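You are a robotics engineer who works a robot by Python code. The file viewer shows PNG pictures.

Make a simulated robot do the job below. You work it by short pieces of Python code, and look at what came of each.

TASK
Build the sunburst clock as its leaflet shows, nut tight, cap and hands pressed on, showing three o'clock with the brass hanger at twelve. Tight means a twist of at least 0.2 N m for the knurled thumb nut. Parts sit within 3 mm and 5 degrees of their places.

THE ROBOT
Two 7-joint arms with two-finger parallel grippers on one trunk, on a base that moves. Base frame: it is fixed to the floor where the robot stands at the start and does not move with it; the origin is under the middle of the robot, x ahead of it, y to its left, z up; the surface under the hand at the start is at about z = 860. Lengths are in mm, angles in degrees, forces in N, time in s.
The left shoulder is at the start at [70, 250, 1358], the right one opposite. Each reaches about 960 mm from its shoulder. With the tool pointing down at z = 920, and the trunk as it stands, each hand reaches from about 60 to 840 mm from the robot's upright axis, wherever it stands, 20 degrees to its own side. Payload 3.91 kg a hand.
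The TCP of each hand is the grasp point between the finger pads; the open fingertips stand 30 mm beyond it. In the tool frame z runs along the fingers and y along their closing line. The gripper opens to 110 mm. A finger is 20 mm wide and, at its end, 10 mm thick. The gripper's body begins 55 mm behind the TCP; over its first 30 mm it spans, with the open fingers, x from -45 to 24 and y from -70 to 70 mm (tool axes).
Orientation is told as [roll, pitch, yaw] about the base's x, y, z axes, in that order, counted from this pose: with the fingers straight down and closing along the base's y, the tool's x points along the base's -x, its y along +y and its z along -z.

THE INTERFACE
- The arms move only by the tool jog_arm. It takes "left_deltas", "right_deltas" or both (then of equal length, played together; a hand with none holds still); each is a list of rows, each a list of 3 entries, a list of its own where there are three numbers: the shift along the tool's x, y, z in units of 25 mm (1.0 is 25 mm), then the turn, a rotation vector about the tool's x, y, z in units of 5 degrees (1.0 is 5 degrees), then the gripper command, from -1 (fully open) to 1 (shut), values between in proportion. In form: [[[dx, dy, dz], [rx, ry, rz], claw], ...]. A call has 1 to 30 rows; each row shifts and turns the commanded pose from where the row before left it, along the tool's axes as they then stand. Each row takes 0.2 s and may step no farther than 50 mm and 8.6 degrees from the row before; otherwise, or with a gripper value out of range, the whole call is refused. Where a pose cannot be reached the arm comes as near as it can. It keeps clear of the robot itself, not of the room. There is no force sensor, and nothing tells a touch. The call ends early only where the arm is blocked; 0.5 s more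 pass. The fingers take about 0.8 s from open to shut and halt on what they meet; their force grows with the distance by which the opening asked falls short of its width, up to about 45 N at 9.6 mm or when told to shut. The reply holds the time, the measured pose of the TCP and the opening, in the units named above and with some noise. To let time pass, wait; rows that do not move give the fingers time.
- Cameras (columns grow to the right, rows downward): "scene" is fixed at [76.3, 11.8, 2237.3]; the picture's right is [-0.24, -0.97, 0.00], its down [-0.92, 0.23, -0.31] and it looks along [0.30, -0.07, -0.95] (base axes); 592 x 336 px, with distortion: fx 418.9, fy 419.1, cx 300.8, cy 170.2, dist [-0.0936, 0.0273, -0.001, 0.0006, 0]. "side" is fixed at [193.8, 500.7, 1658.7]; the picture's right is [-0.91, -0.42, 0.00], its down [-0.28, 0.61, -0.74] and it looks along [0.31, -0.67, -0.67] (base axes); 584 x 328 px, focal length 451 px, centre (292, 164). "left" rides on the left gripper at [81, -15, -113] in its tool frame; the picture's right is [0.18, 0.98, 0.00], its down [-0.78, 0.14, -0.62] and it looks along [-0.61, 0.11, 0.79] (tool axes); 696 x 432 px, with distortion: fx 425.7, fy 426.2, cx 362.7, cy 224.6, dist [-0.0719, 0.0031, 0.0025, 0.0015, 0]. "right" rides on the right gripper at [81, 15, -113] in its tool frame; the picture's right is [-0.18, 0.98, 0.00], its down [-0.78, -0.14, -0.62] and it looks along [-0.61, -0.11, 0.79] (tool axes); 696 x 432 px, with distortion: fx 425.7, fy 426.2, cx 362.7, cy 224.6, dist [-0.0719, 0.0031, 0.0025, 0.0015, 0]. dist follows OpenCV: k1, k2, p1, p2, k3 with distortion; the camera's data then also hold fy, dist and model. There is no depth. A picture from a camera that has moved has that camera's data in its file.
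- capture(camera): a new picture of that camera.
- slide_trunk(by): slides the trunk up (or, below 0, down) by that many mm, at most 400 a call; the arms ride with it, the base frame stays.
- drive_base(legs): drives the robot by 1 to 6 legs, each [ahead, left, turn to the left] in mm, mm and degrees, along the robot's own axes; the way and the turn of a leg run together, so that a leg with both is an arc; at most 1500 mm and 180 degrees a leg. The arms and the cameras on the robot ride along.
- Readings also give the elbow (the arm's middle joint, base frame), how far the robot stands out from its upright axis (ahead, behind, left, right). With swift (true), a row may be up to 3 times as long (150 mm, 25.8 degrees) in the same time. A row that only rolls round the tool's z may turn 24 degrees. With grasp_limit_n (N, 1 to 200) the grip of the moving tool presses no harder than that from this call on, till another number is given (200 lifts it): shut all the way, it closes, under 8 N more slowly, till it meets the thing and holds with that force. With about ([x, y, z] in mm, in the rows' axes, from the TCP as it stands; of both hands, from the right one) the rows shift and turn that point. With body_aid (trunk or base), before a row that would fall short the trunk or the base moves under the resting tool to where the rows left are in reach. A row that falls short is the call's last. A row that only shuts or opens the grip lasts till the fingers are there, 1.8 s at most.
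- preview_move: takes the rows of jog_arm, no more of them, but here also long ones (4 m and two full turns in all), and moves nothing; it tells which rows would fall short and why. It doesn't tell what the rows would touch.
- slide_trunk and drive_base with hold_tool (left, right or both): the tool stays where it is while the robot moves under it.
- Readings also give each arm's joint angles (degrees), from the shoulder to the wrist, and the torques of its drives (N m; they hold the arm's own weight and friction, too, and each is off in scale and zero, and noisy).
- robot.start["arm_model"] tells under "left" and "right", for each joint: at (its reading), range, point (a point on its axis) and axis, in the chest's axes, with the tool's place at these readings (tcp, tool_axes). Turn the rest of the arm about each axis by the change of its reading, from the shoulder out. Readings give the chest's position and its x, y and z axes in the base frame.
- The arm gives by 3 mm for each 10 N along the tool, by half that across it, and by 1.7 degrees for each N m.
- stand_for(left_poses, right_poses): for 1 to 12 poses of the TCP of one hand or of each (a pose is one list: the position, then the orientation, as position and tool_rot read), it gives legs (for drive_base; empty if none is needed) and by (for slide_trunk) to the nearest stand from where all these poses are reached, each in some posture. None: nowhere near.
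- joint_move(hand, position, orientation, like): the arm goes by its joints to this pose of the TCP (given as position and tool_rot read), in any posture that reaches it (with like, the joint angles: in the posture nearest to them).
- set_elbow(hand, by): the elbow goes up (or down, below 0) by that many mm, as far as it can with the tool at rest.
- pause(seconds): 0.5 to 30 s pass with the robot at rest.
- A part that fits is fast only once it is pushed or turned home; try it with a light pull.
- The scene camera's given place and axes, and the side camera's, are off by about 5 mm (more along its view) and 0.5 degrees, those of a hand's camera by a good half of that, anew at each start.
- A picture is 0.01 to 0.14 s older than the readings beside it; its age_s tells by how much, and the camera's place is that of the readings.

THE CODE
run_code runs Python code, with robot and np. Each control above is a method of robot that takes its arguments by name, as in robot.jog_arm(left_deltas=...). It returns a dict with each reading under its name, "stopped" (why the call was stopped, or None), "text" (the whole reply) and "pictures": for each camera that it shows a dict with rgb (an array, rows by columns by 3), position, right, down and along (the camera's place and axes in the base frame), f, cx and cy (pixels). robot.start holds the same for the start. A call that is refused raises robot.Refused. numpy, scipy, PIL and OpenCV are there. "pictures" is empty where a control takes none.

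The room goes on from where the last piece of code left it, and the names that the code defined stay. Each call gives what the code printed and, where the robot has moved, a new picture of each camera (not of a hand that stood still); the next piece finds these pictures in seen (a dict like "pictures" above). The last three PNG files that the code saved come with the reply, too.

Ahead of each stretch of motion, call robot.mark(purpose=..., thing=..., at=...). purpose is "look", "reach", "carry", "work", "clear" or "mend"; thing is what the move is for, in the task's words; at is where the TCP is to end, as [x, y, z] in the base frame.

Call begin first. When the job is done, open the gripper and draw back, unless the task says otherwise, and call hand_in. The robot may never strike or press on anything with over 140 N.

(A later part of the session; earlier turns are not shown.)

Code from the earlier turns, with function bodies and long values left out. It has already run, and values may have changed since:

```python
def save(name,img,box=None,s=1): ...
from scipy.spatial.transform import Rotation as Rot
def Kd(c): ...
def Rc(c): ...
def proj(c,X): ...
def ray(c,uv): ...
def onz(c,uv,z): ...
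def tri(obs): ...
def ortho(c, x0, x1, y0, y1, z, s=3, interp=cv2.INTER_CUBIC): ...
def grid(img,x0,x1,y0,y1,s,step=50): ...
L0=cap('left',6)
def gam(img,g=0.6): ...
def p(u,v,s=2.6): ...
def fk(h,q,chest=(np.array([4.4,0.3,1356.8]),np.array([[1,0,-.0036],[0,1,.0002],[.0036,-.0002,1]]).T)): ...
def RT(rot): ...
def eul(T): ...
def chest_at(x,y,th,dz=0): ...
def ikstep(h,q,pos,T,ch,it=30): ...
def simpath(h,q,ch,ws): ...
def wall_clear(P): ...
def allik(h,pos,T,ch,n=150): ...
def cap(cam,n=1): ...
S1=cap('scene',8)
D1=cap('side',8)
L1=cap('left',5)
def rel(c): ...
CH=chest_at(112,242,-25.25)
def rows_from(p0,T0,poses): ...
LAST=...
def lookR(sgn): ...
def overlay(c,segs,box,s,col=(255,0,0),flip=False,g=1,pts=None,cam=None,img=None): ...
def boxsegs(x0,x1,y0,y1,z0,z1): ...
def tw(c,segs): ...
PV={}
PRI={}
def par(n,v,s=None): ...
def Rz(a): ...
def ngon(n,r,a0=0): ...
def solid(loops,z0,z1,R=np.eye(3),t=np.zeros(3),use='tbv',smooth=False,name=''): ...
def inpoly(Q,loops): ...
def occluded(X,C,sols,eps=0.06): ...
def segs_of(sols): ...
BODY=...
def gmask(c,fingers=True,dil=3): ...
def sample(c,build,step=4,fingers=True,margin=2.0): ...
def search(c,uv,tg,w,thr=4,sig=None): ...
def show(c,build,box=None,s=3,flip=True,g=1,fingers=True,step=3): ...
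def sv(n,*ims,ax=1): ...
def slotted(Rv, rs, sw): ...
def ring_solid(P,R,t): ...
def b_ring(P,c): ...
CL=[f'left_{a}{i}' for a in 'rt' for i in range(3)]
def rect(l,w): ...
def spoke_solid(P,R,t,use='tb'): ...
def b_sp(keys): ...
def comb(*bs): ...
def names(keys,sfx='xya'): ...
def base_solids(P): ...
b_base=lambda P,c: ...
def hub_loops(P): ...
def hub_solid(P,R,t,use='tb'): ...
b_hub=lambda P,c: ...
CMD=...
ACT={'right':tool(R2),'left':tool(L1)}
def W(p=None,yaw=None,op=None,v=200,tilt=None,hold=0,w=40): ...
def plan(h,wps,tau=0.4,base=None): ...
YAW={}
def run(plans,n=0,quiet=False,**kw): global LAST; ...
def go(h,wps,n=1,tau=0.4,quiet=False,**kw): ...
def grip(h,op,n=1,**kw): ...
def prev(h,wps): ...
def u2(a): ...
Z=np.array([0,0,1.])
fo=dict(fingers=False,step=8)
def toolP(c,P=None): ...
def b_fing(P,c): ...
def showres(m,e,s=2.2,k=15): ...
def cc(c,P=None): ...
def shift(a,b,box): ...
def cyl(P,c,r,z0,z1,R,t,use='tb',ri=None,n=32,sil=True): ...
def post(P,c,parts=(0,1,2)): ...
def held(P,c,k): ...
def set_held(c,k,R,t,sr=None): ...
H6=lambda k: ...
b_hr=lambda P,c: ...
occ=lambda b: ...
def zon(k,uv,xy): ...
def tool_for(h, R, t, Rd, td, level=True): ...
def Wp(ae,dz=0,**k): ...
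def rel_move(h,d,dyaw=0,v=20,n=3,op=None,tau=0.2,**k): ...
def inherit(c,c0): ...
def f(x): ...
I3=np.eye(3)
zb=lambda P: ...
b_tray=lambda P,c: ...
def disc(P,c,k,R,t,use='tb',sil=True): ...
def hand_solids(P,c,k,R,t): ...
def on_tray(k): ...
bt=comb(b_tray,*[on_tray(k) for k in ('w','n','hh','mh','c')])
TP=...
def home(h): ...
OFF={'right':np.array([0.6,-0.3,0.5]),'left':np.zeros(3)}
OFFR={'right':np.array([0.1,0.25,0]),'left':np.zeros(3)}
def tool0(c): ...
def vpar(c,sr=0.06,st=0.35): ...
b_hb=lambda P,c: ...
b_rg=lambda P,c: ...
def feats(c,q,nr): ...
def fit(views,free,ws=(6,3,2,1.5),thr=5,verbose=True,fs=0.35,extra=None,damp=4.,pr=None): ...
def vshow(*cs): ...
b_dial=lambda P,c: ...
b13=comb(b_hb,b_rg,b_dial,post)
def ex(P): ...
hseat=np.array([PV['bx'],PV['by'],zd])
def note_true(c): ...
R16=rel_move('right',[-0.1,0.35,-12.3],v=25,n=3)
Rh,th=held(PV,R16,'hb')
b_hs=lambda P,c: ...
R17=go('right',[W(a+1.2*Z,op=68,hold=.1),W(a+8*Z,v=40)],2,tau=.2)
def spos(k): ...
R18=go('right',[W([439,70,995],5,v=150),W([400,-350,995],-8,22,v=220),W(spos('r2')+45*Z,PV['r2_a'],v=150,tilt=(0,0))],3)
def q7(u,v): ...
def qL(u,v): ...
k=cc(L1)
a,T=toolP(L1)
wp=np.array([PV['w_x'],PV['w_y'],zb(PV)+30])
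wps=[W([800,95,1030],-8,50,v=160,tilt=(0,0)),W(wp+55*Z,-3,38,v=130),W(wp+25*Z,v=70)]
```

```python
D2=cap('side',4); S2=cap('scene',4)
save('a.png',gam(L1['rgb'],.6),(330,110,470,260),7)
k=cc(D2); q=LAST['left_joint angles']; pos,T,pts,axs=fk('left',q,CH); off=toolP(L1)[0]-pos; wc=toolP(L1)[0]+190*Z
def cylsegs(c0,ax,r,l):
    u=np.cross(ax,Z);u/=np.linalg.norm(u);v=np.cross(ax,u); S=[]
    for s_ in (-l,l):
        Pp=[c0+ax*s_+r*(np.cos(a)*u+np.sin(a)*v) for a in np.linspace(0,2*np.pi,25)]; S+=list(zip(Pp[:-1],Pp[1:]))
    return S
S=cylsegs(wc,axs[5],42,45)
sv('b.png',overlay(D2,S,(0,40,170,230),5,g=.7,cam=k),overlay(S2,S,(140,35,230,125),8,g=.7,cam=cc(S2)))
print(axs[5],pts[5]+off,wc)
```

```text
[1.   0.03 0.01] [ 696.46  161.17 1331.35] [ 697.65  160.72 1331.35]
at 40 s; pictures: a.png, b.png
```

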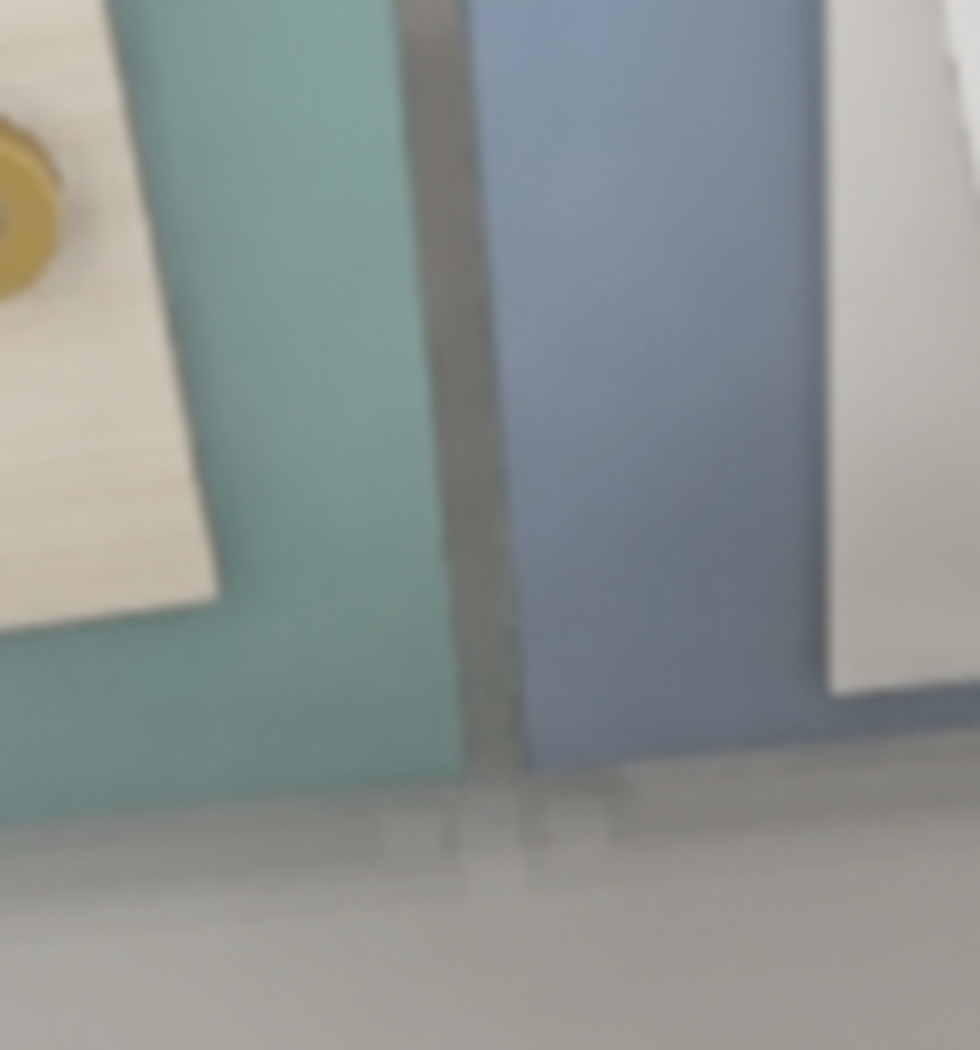

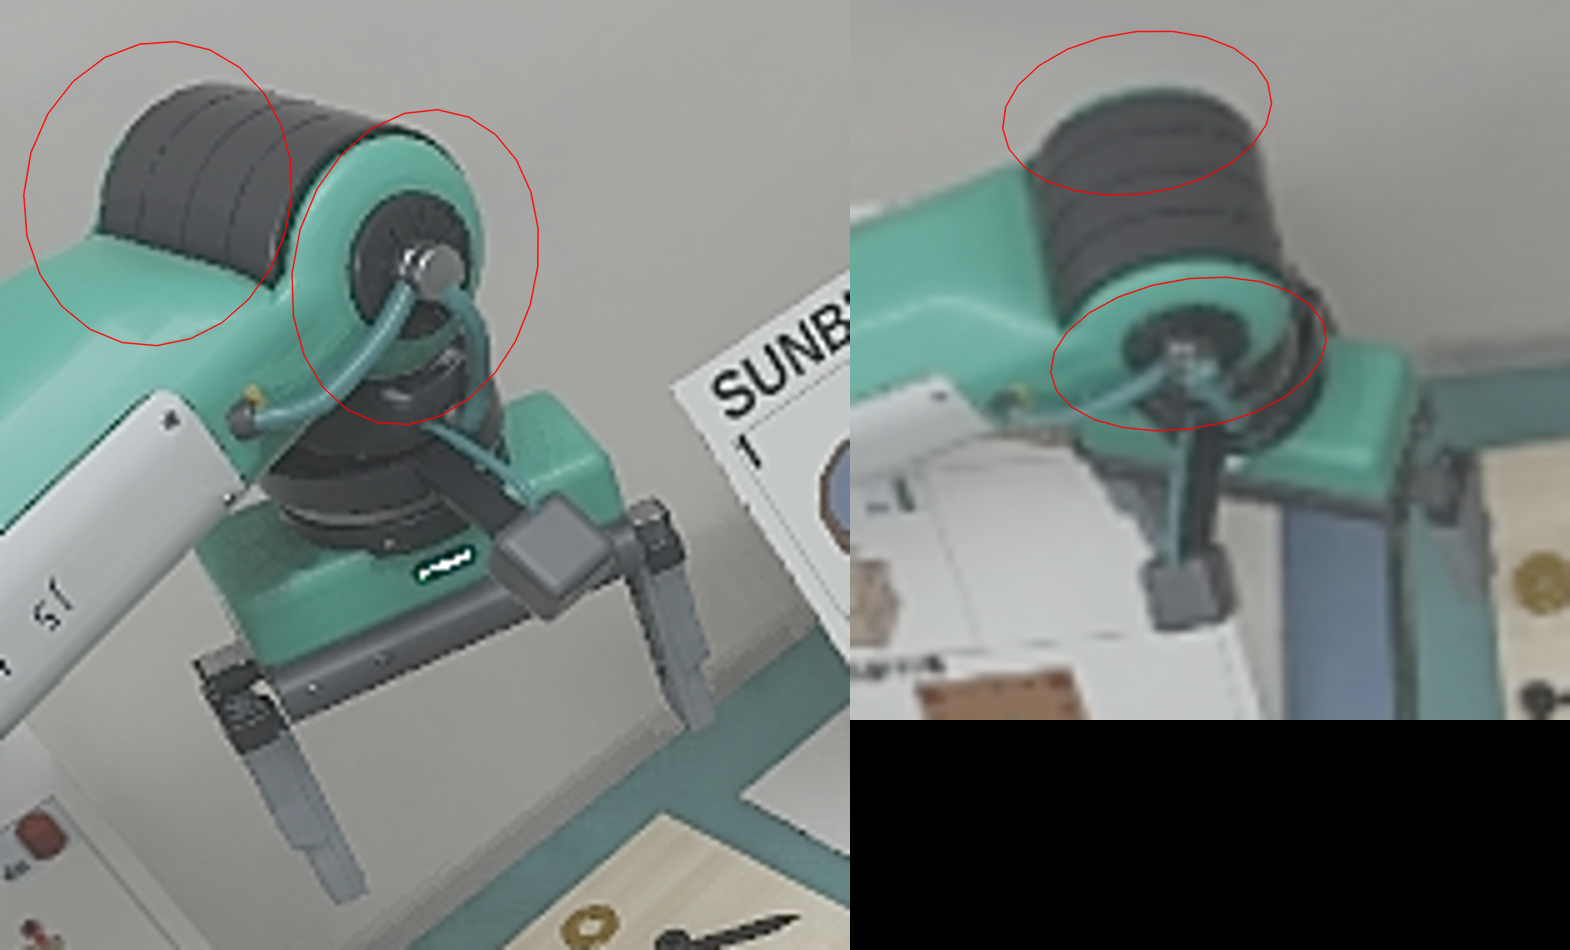

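```python
robot.mark(purpose='reach',thing='washer',at=wp.tolist())
L2=go('left',[W([800,95,1030],-8,50,v=160,tilt=(0,0)),W(wp+55*Z,-7,38,v=130),W(wp+22*Z,v=70)],5)
vpar(L2)
sv('a.png',show(L2,comb(bt,b_fing),(200,0,520,290),3.5,g=.7,fingers=False))
```

```text
left t=44.2 rows=14 at [832.53  62.94 918.57] [-0.08 -0.06 -6.91] err [-0.85  0.29 -0.22] [-0.08 -0.06  0.09] open 38.1 
   act-cmd [-1.09 -0.49 -0.07] q [65.2, 16.6, -79.7, 53.0, -110.9, 77.7, -125.2] elb [642.3, 377.8, 1195.3] tq [27.13, -0.84, 10.0, -0.48, 0.11, -0.01, 0.26]
at 44 s; pictures: scene, left, side, a.png
```

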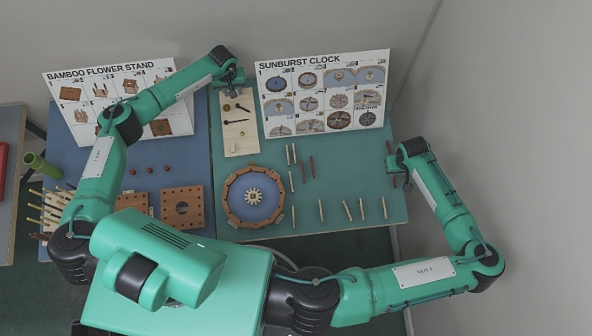

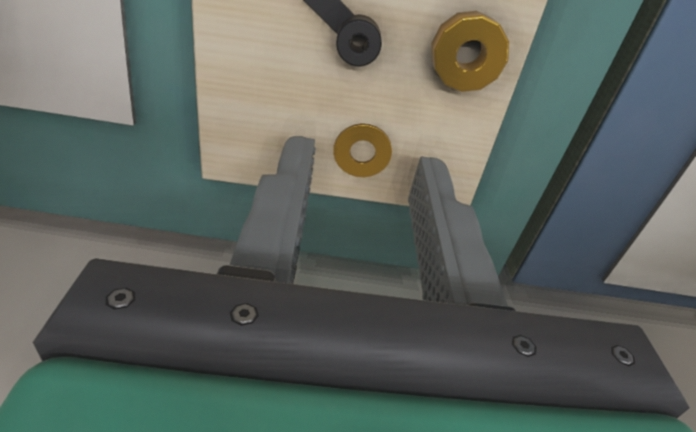

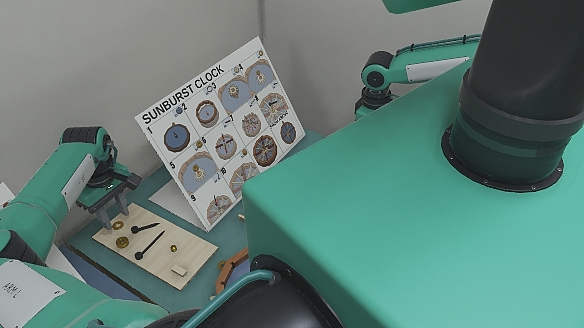

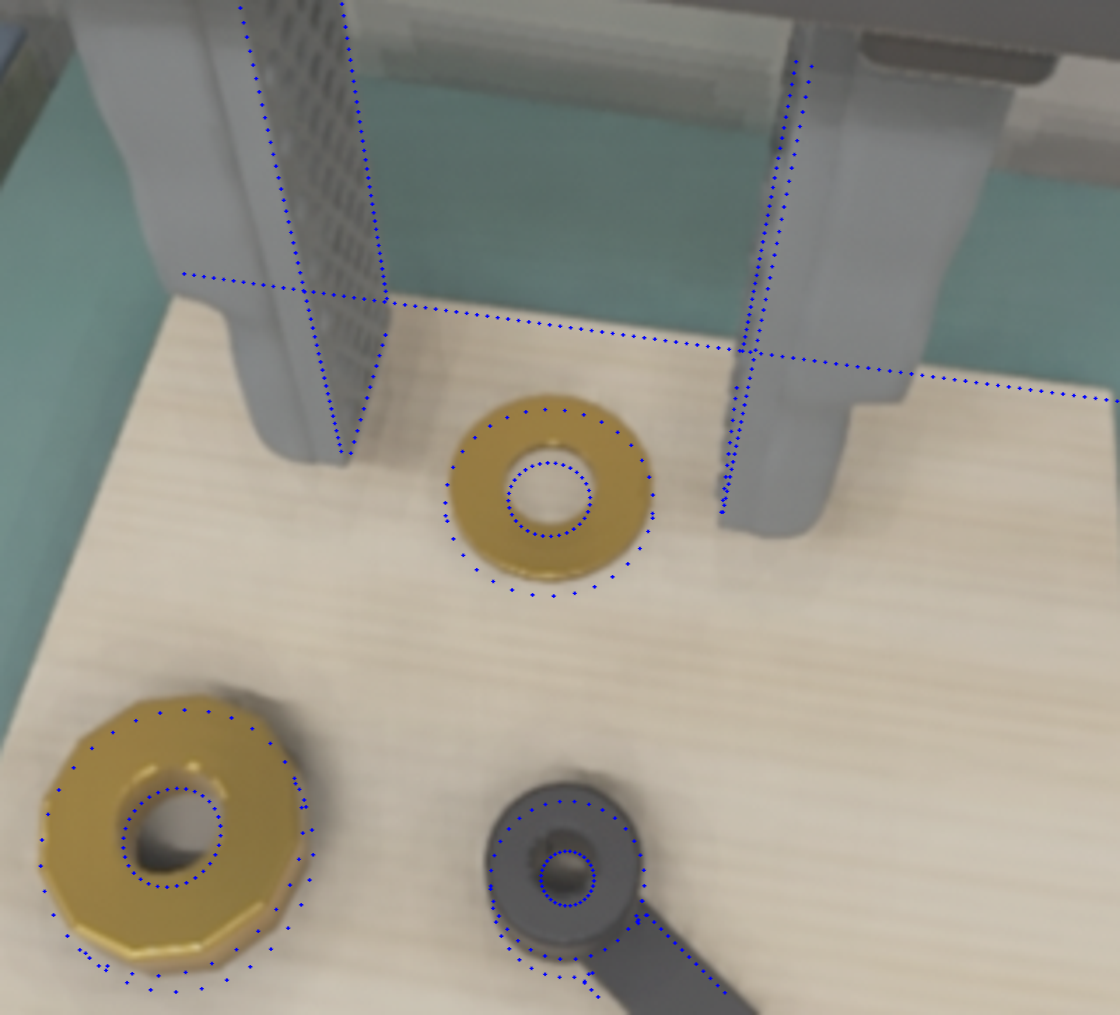

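```python
BODY['left']=np.array([[0,432],[30,345],[90,256],[215,266],[520,306],[640,320],[696,405],[696,432]])
par('n_a',0)
def nut_solids(P,c,R,t): return [solid([ngon(12,P['n_R'])],0,P['n_h'],R,t,'tb'),dict(segs=[[np.r_[a,P['n_h']],np.r_[b,P['n_h']]] for a,b in zip(ngon(12,P['n_r']),np.roll(ngon(12,P['n_r']),-1,0))],R=R,t=np.array(t,float))]
b_nut=lambda P,c:nut_solids(P,c,Rz(P['n_a']),[P['n_x'],P['n_y'],zb(P)])
def wash(P,c,R,t): 
    s=cyl(P,c,P['w_R'],0,P['w_h'],R,t,'tb',P['w_r'],sil=False); s[0]['use']=['tb','tb']; return s
b_w=lambda P,c:wash(P,c,I3,[P['w_x'],P['w_y'],zb(P)])
bt=comb(b_tray,b_w,b_nut,*[on_tray(k) for k in ('hh','mh','c')])
PV['bl_z']=0;PV['bl_t']=1.5;PV['n_R']=13.4;PV['n_r']=5.3
PV[L2['id']+'_t0']=-2.2
fit([(L2,comb(b_tray,b_w))],vpar(L2)[3:5],ws=(4,2,1.5),verbose=False)
best=[]
for a_ in range(0,30,5):
    PV['n_a']=a_; M,es=fit([(L2,b_nut)],['n_a'],ws=(2,),verbose=False); best.append((np.mean(np.minimum(np.abs(es[0]),1)),PV['n_a']))
PV['n_a']=min(best)[1]
VL=[(L0,bt,dict(step=3)),(L1,bt,dict(step=3)),(L2,bt,dict(step=3)),(L1,b_fing,fo),(L2,b_fing,fo)]
PRI['fo']=(0.7,0.15); PRI['ft']=(30,.3)
TD2=['w_R','w_r','w_h','n_R','n_r','n_h','n_a','hh_R','hh_h','hh_r','hh_l','hh_w','mh_R','mh_h','mh_l','mh_w','c_R','c_h','bl_t']
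fit(VL,TP+TD2+CL+['left_b1','fo','fw','ft']+vpar(L0)+vpar(L1)+vpar(L2),ws=(3,2,1.5,1.5),pr=lambda n:n[0]!='v'); vshow(L0,L1,L2)
print('tray top',zb(PV),'tool',toolP(L2)[0])
sv('a.png',show(L2,comb(bt,b_fing),(270,0,520,220),5,g=.7,fingers=False))
```

```text
views n/mad: [(526, 0.1), (569, 0.09), (356, 0.18), (73, 0.09), (58, 0.27)]
tr_x=730.62(0.44)  tr_y=66.58(0.35)  tr_a=-6.04(0.11)  tr_l=259.01(0.54)  tr_w=123.56(0.31)  tr_h=7.76(0.92)  w_x=835.47(0.56)  w_y=62.67(0.33)  n_x=790.71(0.44)  n_y=98.48(0.34)  hh_x=789.39(0.44)  hh_y=58.60(0.32)  hh_a=-131.70(0.53)  mh_x=735.15(0.45)  mh_y=111.97(0.35)  mh_a=-94.23(0.29)  c_x=679.02(0.43)  c_y=64.94(0.41)  w_R=12.55(0.10)  w_r=5.07(0.08)  w_h=0.27(0.26)  n_R=13.47(0.09)  n_r=5.45(0.10)  n_h=8.66(0.45)  n_a=23.77(1.30)  hh_R=7.94(0.08)  hh_h=7.97(0.49)  hh_r=3.15(0.13)  hh_l=55.87(1.19)  hh_w=9.15(0.20)  mh_R=7.63(0.18)  mh_h=8.78(0.68)  mh_l=83.97(1.57)  mh_w=6.03(0.35)  c_R=6.02(0.14)  c_h=9.19(0.80)  bl_t=0.65(0.49)  left_r0=-0.12(0.07)  left_r1=0.19(0.08)  left_r2=-0.07(0.09)  left_t0=0.78(0.24)  left_t1=-0.93(0.18)  left_t2=1.46(0.52)  left_b1=0.03(0.10)  fo=0.73(0.09)  fw=9.74(0.09)  ft=29.98(0.29)
v10 [-0.    0.01 -0.01 -0.1  -0.01  0.06]
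v11 [ 0.   -0.    0.    0.09 -0.08 -0.09]
v20 [ 0.   -0.01 -0.   -0.04  0.06  0.02]
tray top 868.0445619482954 tool [832.49  63.01 918.59]
at 44 s; pictures: a.png
```

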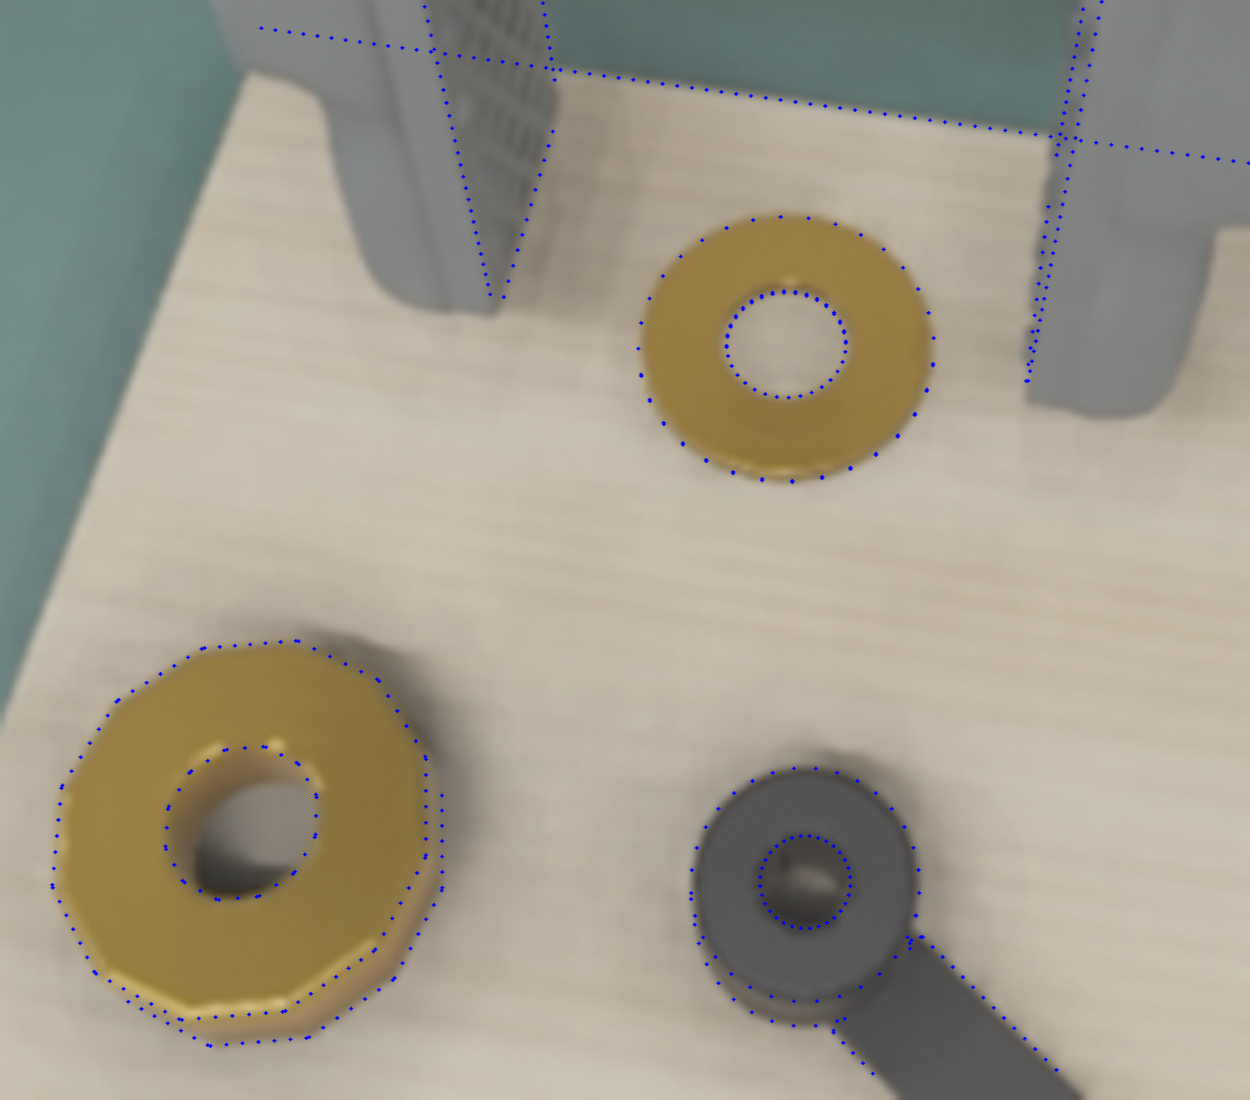

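```python
def sil_disc(c,r,ri,h,R,t,n=24,hole=True):
    t=np.array(t,float); Cl=(c['position']-t)@R; a0=np.arctan2(Cl[1],Cl[0]); S=[]; k=1/np.cos(np.pi/n)
    for i in range(n):
        a=a0+np.array([i,i+1])*2*np.pi/n; near=np.cos(a.mean()-a0)>0
        S.append(np.c_[r*k*np.cos(a),r*k*np.sin(a),[0 if near else h]*2])
        if hole: S.append(np.c_[ri*k*np.cos(a),ri*k*np.sin(a),[h if near else 0]*2])
    return dict(segs=S,R=R,t=t,smooth=True)
_so=segs_of
def segs_of(sols):
    A,Bq,K=_so(sols)
    return A,Bq,[(si,'xs') if k=='x' and sols[si].get('smooth') else (si,k) for si,k in K]
def wash(P,c,R,t): return [sil_disc(c,P['w_R'],P['w_r'],P['w_h'],R,t,32)]
bt=comb(b_tray,b_w,b_nut,*[on_tray(k) for k in ('hh','mh','c')])
PV['w_h']=1.5
fit([(c,b_w) for c in (L0,L1,L2)],['w_x','w_y','w_R','w_r','w_h'],ws=(2,1.5))
note_true(L2)
wp=np.array([PV['w_x'],PV['w_y'],zb(PV)+30])
L3=go('left',[W(wp+6*Z,op=33,v=40,tilt=(0,0)),W(wp-1.2*Z,v=15)],4)
fit([(L3,bt,dict(step=3))],vpar(L3),ws=(4,2,1.5)); note_true(L3)
print(toolP(L3)[0],wp)
sv('a.png',show(L3,comb(bt),(270,20,520,240),5,g=.7))
```

```text
views n/mad: [(64, 0.13), (64, 0.07), (64, 0.1)]
w_x=835.27(0.15)  w_y=62.67(0.07)  w_R=12.37(0.12)  w_r=5.27(0.10)  w_h=1.21(0.46)
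true-cmd [-1.14 -0.43 -0.05] [-0.03  0.07  0.02]
left t=45.8 rows=7 at [835.2   63.56 898.19] [-0.01  0.09 -6.92] err [-0.06  0.89  1.35] [-0.01  0.09 -0.  ] open 33.5 
   act-cmd [-1.2   0.46  1.3 ] q [64.1, 15.1, -80.1, 49.2, -111.0, 75.8, -127.1] elb [634.7, 363.9, 1187.8] tq [25.98, 0.71, 9.46, -1.13, -0.07, 0.01, 0.23]
views n/mad: [(342, 0.17)]
v21_r0=0.01(0.06)  v21_r1=-0.01(0.06)  v21_r2=-0.02(0.04)  v21_t0=-0.24(0.06)  v21_t1=0.28(0.06)  v21_t2=0.07(0.13)
true-cmd [-1.44  0.74  1.37] [-0.03  0.15 -0.01]
[834.97  63.83 898.26] [835.27  62.67 898.04]
at 46 s; pictures: scene, left, side, a.png
```

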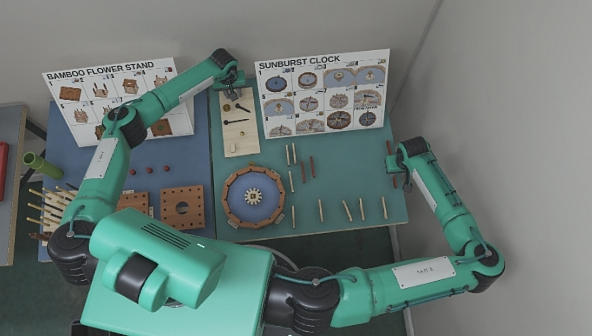

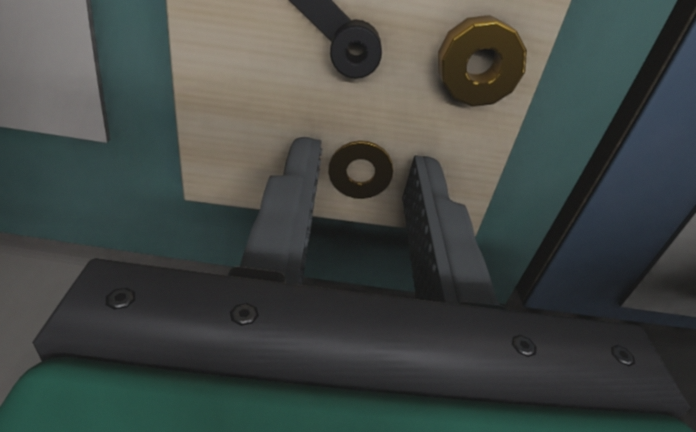

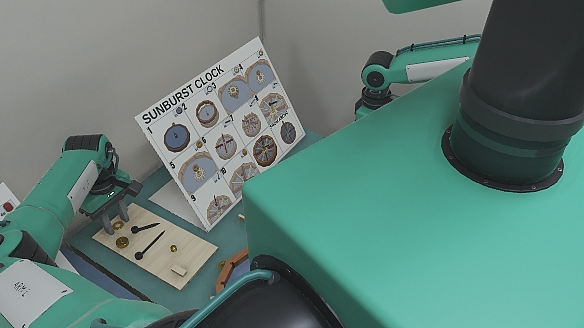

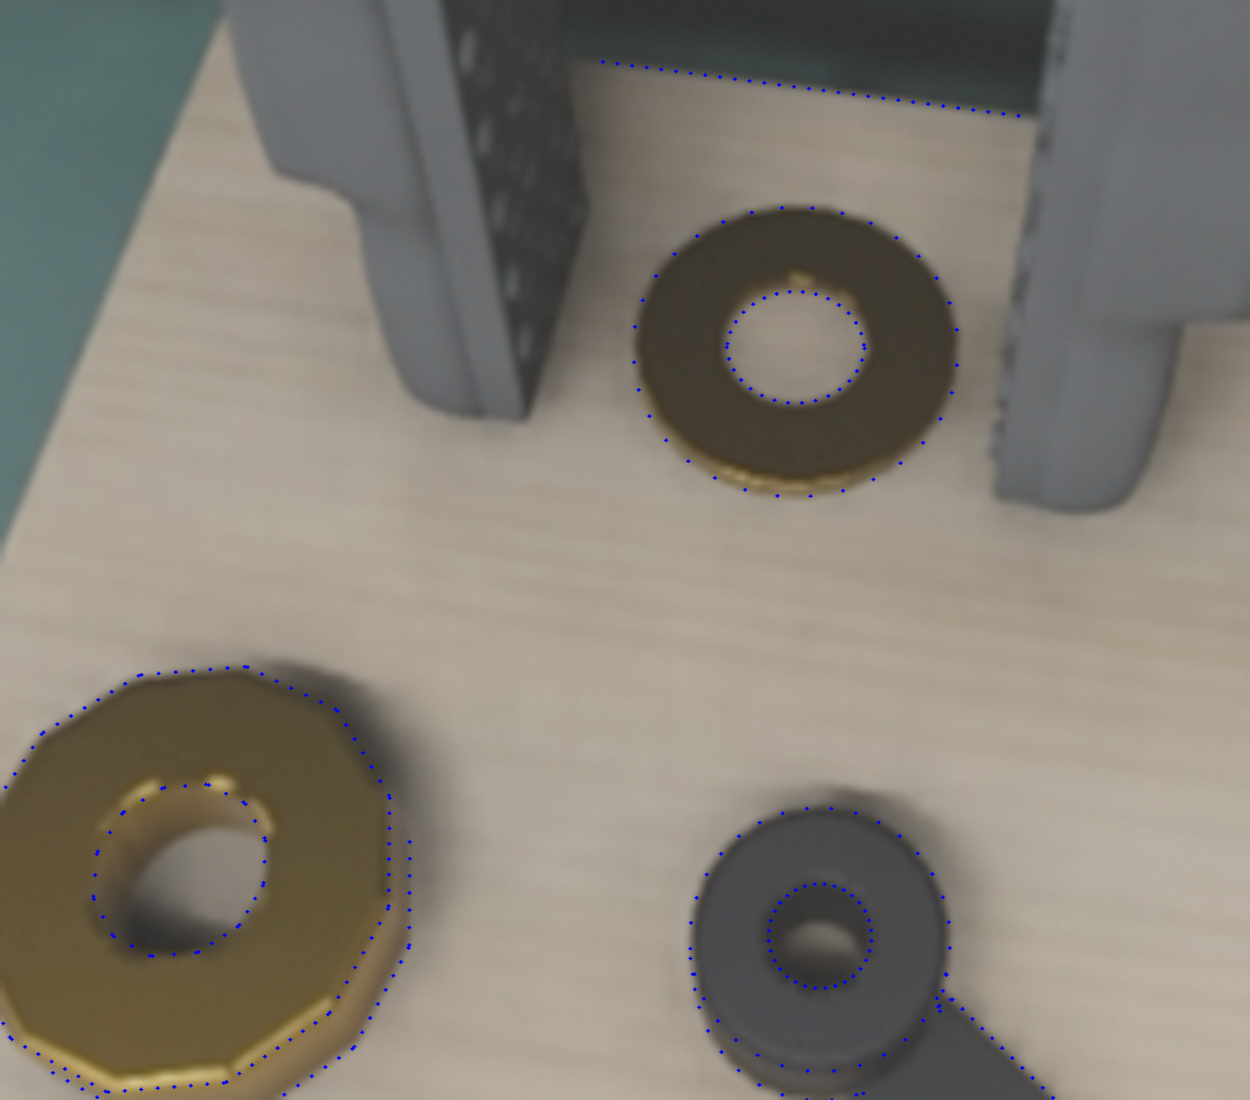

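```python
L4=rel_move('left',[0.2,-0.6,-1.5],v=8,n=4)
fit([(L4,bt,dict(step=3))],vpar(L4),ws=(3,2,1.5)); note_true(L4)
print(toolP(L4)[0]-toolP(L3)[0])
```

```text
left t=46.7 rows=3 at [835.66  63.41 898.2 ] [-0.01  0.08 -6.91] err [0.49 0.18 1.43] [-0.01  0.01  0.03] open 33.0 
   act-cmd [-0.94  0.91  2.81] q [64.1, 14.8, -80.1, 48.6, -110.9, 75.7, -127.4] elb [635.3, 365.8, 1190.2] tq [25.46, -1.24, 8.89, -1.07, 0.07, -0.54, 0.21]
views n/mad: [(338, 0.2)]
v22_r0=0.01(0.06)  v22_r1=-0.01(0.06)  v22_r2=-0.02(0.04)  v22_t0=-0.59(0.06)  v22_t1=0.66(0.06)  v22_t2=0.01(0.13)
true-cmd [-1.53  1.57  2.82] [-0.03  0.15  0.  ]
[ 0.1   0.24 -0.05]
at 47 s; pictures: scene, side
```

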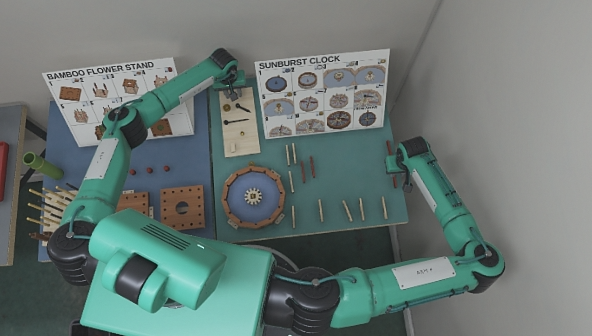

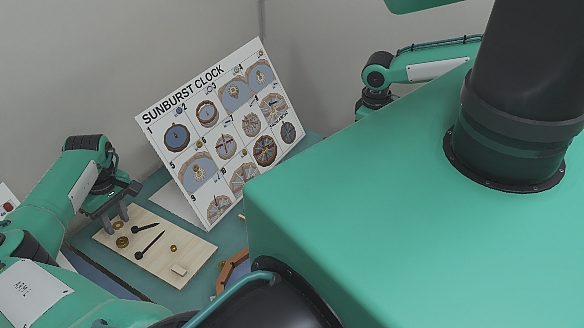

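```python
pc,Tc,_=CMD['left']; pa,Ta=ACT['left']
L5=run({'left':([(pc+1.4*Z,Tc,31.),(pc+1.4*Z,Tc,0.)],np.array([np.r_[pa,eul(Ta),0]]))},4,grasp_limit_n=20)
bt_now=comb(b_tray,b_nut,*[on_tray(k) for k in ('hh','mh','c')])
fit([(L5,bt_now,dict(step=3))],vpar(L5),ws=(3,2,1.5),verbose=False); note_true(L5)
print(set_held(L5,'hw',I3,[*toolP(L5)[0][:2],zb(PV)]))
b_hw=lambda P,c:wash(P,c,*held(P,c,'hw'))
PV['w_h']=2
fit([(L5,b_hw)],['hw_x','hw_y'],ws=(4,2,1.5))
sv('a.png',show(L5,b_hw,(290,110,440,230),8,g=.6))
```

```text
left t=47.9 rows=2 at [834.75  63.02 898.36] [ 0.2  -0.15 -7.02] err [-0.33 -1.06  0.15] [ 0.2  -0.23 -0.09] open 22.6 
   act-cmd [-1.86  0.52  1.57] q [64.2, 15.0, -80.3, 49.3, -111.2, 75.7, -126.9] elb [638.2, 368.1, 1187.2] tq [27.67, -0.95, 9.78, -0.79, 0.01, -0.03, 0.25]
true-cmd [-2.23 -0.03  1.28] [ 0.19 -0.09 -0.13]
(array([ -0.09,  -0.11, -30.03]), array([-0.19,  0.19,  7.06]))
views n/mad: [(49, 0.38)]
hw_x=-0.41(0.12)  hw_y=-0.27(0.12)
at 48 s; pictures: scene, left, side, a.png
```

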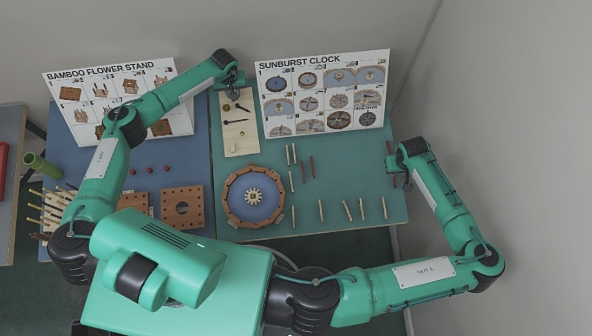

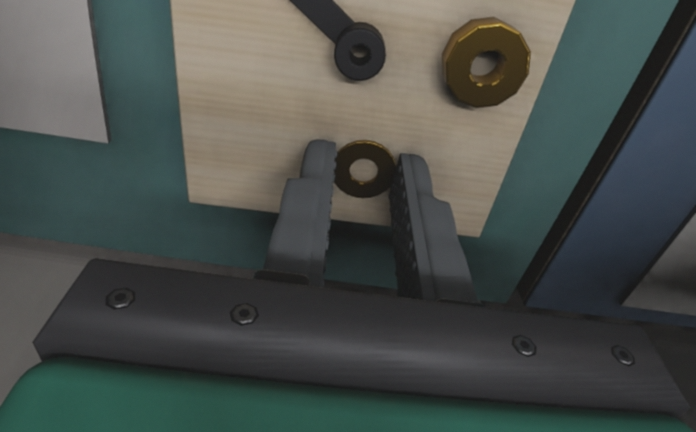

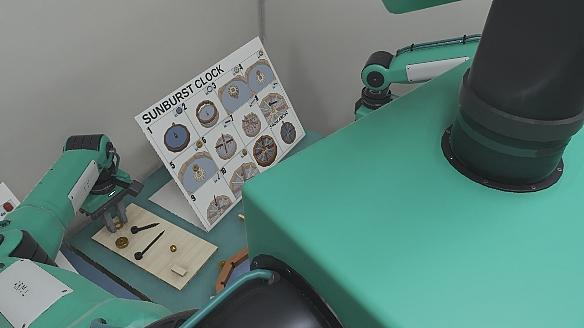

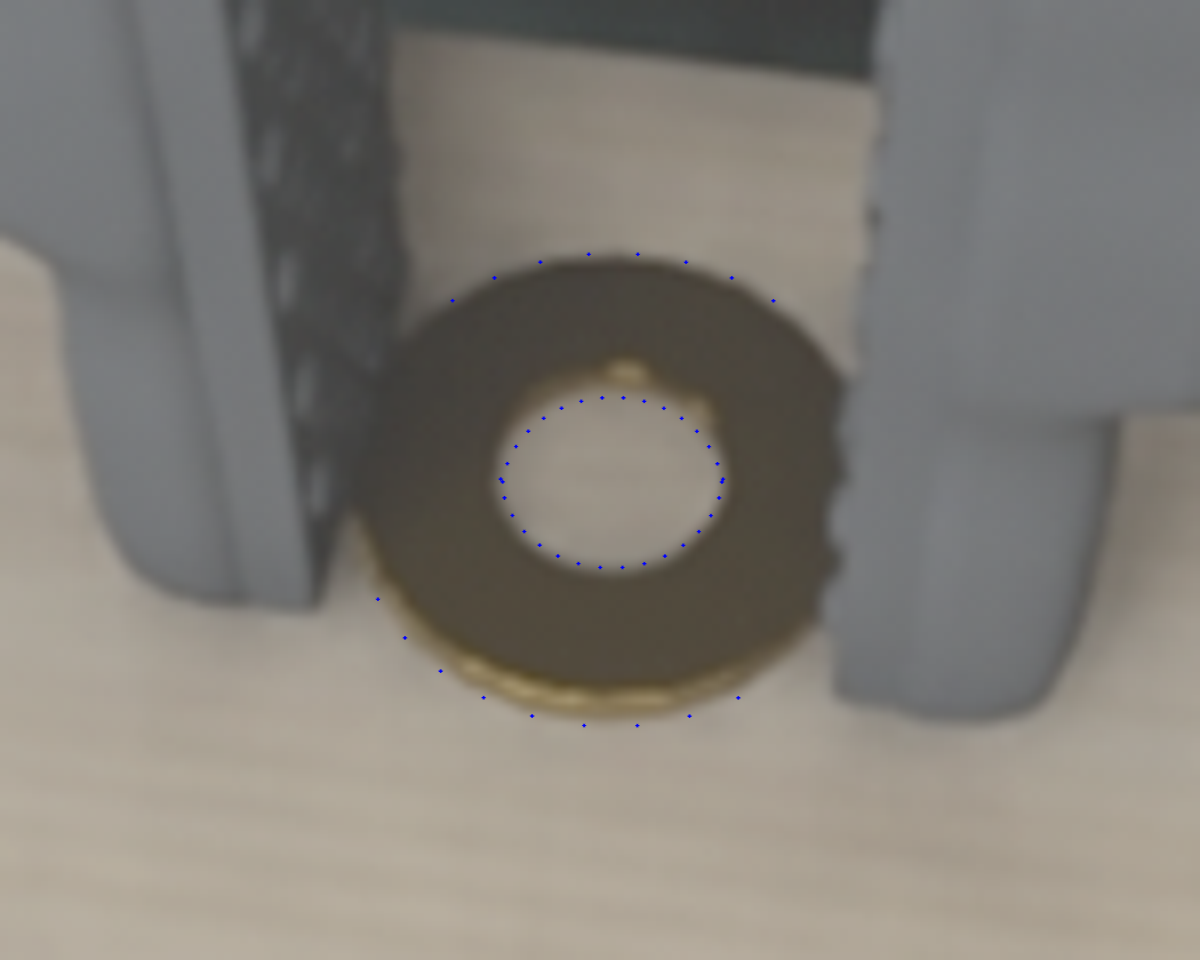

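```python
OFF['left']=np.array([-1.3,0,0.]); OFFR['left']=np.array([0,0.1,0]); home('left')
ztop=PV['zt']+PV['b_h']+PV['d_h']+PV['hub_h']
tgt=np.array([PV['bx'],PV['by'],ztop+30])
robot.mark(purpose='carry',thing='washer',at=tgt.tolist())
a=ACT['left'][0]
L6=go('left',[W(a+15*Z,v=35)],2,tau=.2)
M,es=fit([(L6,b_hw)],['hw_x','hw_y'],ws=(3,1.5))
ok=L6['open']>21 and len(es[0])>35 and abs(PV['hw_x'])<1.5
print(ok)
if ok:
    L7=go('left',[W([815,70,955],v=120),W([520,78,1000],-15,v=220),W(tgt+[0,0,66],-18,v=120),W(tgt+46*Z,v=60)],4)
    vpar(L7)
    bclk=comb(b_hs,b_rg,b_dial,post)
    sv('a.png',show(L7,comb(bclk,b_hw),g=.7))
```

```text
left t=49.1 rows=4 at [835.37  61.14 912.74] [ 0.16 -0.19 -6.99] err [ 0.07 -1.36  0.95] [ 0.15 -0.21 -0.06] open 22.6 
   act-cmd [-1.23 -1.36  0.95] q [65.2, 15.7, -80.2, 51.0, -110.8, 77.0, -126.0] elb [641.3, 370.8, 1195.5] tq [27.71, -0.31, 9.8, -0.29, 0.07, 0.05, 0.28]
views n/mad: [(47, 0.28)]
hw_x=-0.38(0.13)  hw_y=-0.28(0.13)
True
left t=52.6 rows=16 at [439.39  74.85 978.41] [ -0.04  -0.15 -18.14] err [-0.67  0.79 -1.09] [-0.2   0.04 -0.14] open 22.6 
   act-cmd [-1.9  -0.58 -0.14] q [56.9, 18.4, -89.4, 117.0, -122.9, 95.2, -75.9] elb [618.5, 394.7, 1146.0] tq [17.55, -3.07, 10.54, 1.32, 0.06, -0.07, 0.28]
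at 53 s; pictures: scene, left, side, a.png
```

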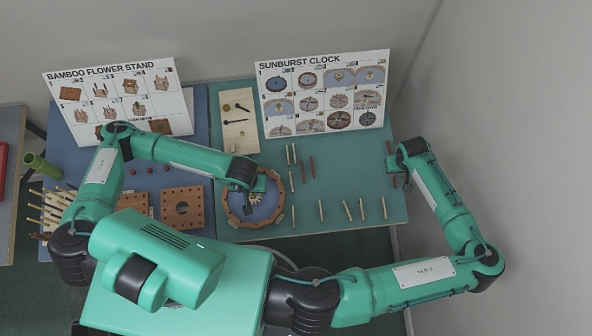

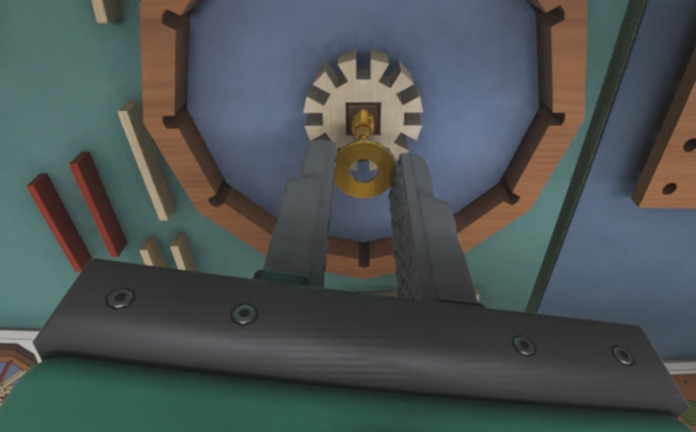

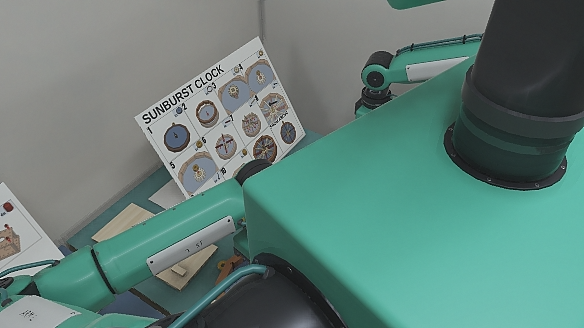

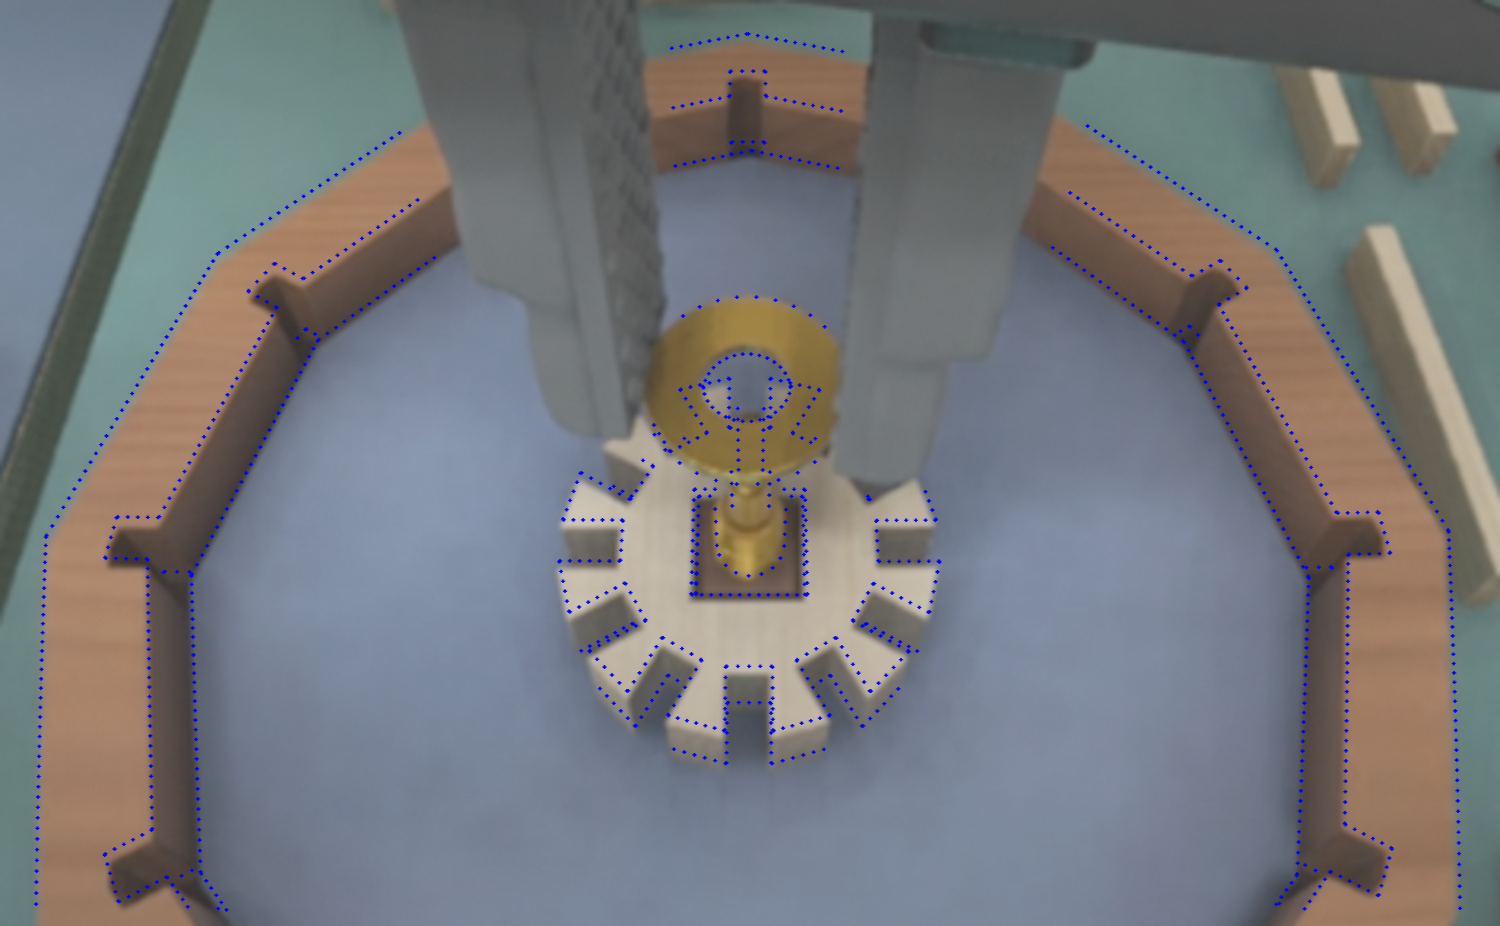

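```python
def occ_disc(k,hk): return lambda P,c:[dict(s,use='') for s in cyl(P,c,P[k+'_R']+.8,0,P[k+'_h'],*held(P,c,hk),'',P[k+'_r']-.8 if k+'_r' in P else None,sil=False)]
PV['sq_h']=14.5
bL=comb(bclk,occ_disc('w','hw'))
fit([(L7,bL,dict(step=3))],vpar(L7),ws=(5,3,2,1.5))
fit([(L3,bt,dict(step=3))],vpar(L3),ws=(2,),verbose=False)
VL=[(L0,bt,dict(step=3)),(L1,bt,dict(step=3)),(L2,bt,dict(step=3)),(L3,bt,dict(step=3)),(L1,b_fing,fo),(L2,b_fing,fo),(L7,bL,dict(step=3)),(L6,b_hw)]
LV=[L0,L1,L2,L3,L7]
exL=lambda P:[P['hw_y']/0.2,(toolP(L3,P)[0][2]-30-zb(P))/0.15,(P['hw_z']+30)/.1]
fit(VL,TP+TD2+CL+['left_b1','fo','fw','ft','hw_x','hw_y','hw_z']+sum([vpar(c) for c in LV],[]),ws=(2,1.5,1.5),pr=lambda n:n[0]!='v',extra=exL); vshow(*LV)
note_true(L7)
Rw,tw_=held(PV,L7,'hw'); cen=np.array([PV['bx'],PV['by'],ztop]); print(tw_-cen)
sv('a.png',show(L7,comb(bL,b_hw),(290,30,440,210),6,g=.7))
```

```text
views n/mad: [(937, 0.16)]
v24_r0=0.06(0.04)  v24_r1=-0.07(0.04)  v24_r2=-0.11(0.04)  v24_t0=0.59(0.08)  v24_t1=-0.41(0.08)  v24_t2=1.03(0.06)
views n/mad: [(498, 0.11), (538, 0.09), (321, 0.11), (340, 0.12), (73, 0.22), (60, 0.28), (932, 0.12), (50, 0.14)]
tr_x=731.12(0.29)  tr_y=66.74(0.27)  tr_a=-6.22(0.08)  tr_l=259.31(0.34)  tr_w=123.41(0.21)  tr_h=7.97(0.30)  w_x=835.79(0.35)  w_y=62.62(0.24)  n_x=791.15(0.30)  n_y=98.63(0.25)  hh_x=789.72(0.30)  hh_y=58.66(0.23)  hh_a=-131.77(0.46)  mh_x=735.67(0.35)  mh_y=112.18(0.30)  mh_a=-94.43(0.28)  c_x=679.29(0.36)  c_y=65.28(0.34)  w_R=12.37(0.10)  w_r=5.38(0.08)  w_h=1.67(0.35)  n_R=13.47(0.06)  n_r=5.49(0.07)  n_h=9.07(0.27)  n_a=25.58(0.81)  hh_R=7.98(0.06)  hh_h=8.41(0.40)  hh_r=3.22(0.08)  hh_l=56.37(1.13)  hh_w=9.29(0.12)  mh_R=7.76(0.17)  mh_h=9.11(0.67)  mh_l=84.31(1.46)  mh_w=6.42(0.29)  c_R=6.07(0.14)  c_h=9.53(0.80)  bl_t=0.88(0.46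)  left_r0=-0.23(0.05)  left_r1=0.11(0.06)  left_r2=0.08(0.05)  left_t0=0.96(0.19)  left_t1=-0.86(0.13)  left_t2=0.82(0.29)  left_b1=0.20(0.06)  fo=0.72(0.08)  fw=9.81(0.09)  ft=29.90(0.27)  hw_x=0.38(0.26)  hw_y=0.02(0.11)  hw_z=-30.00(0.10)
v10 [ 0.    0.01 -0.01 -0.12  0.06  0.04]
v11 [ 0.    0.01  0.    0.   -0.06 -0.12]
v20 [-0.   -0.01  0.01  0.13 -0.12  0.04]
v21 [ 0.   -0.   -0.01 -0.03  0.11  0.04]
v24 [ 0.01 -0.02 -0.03  0.42 -0.56  0.24]
true-cmd [-1.47 -1.13  0.11] [-0.05 -0.09 -0.24]
[ 0.2   0.09 45.16]
at 53 s; pictures: a.png
```

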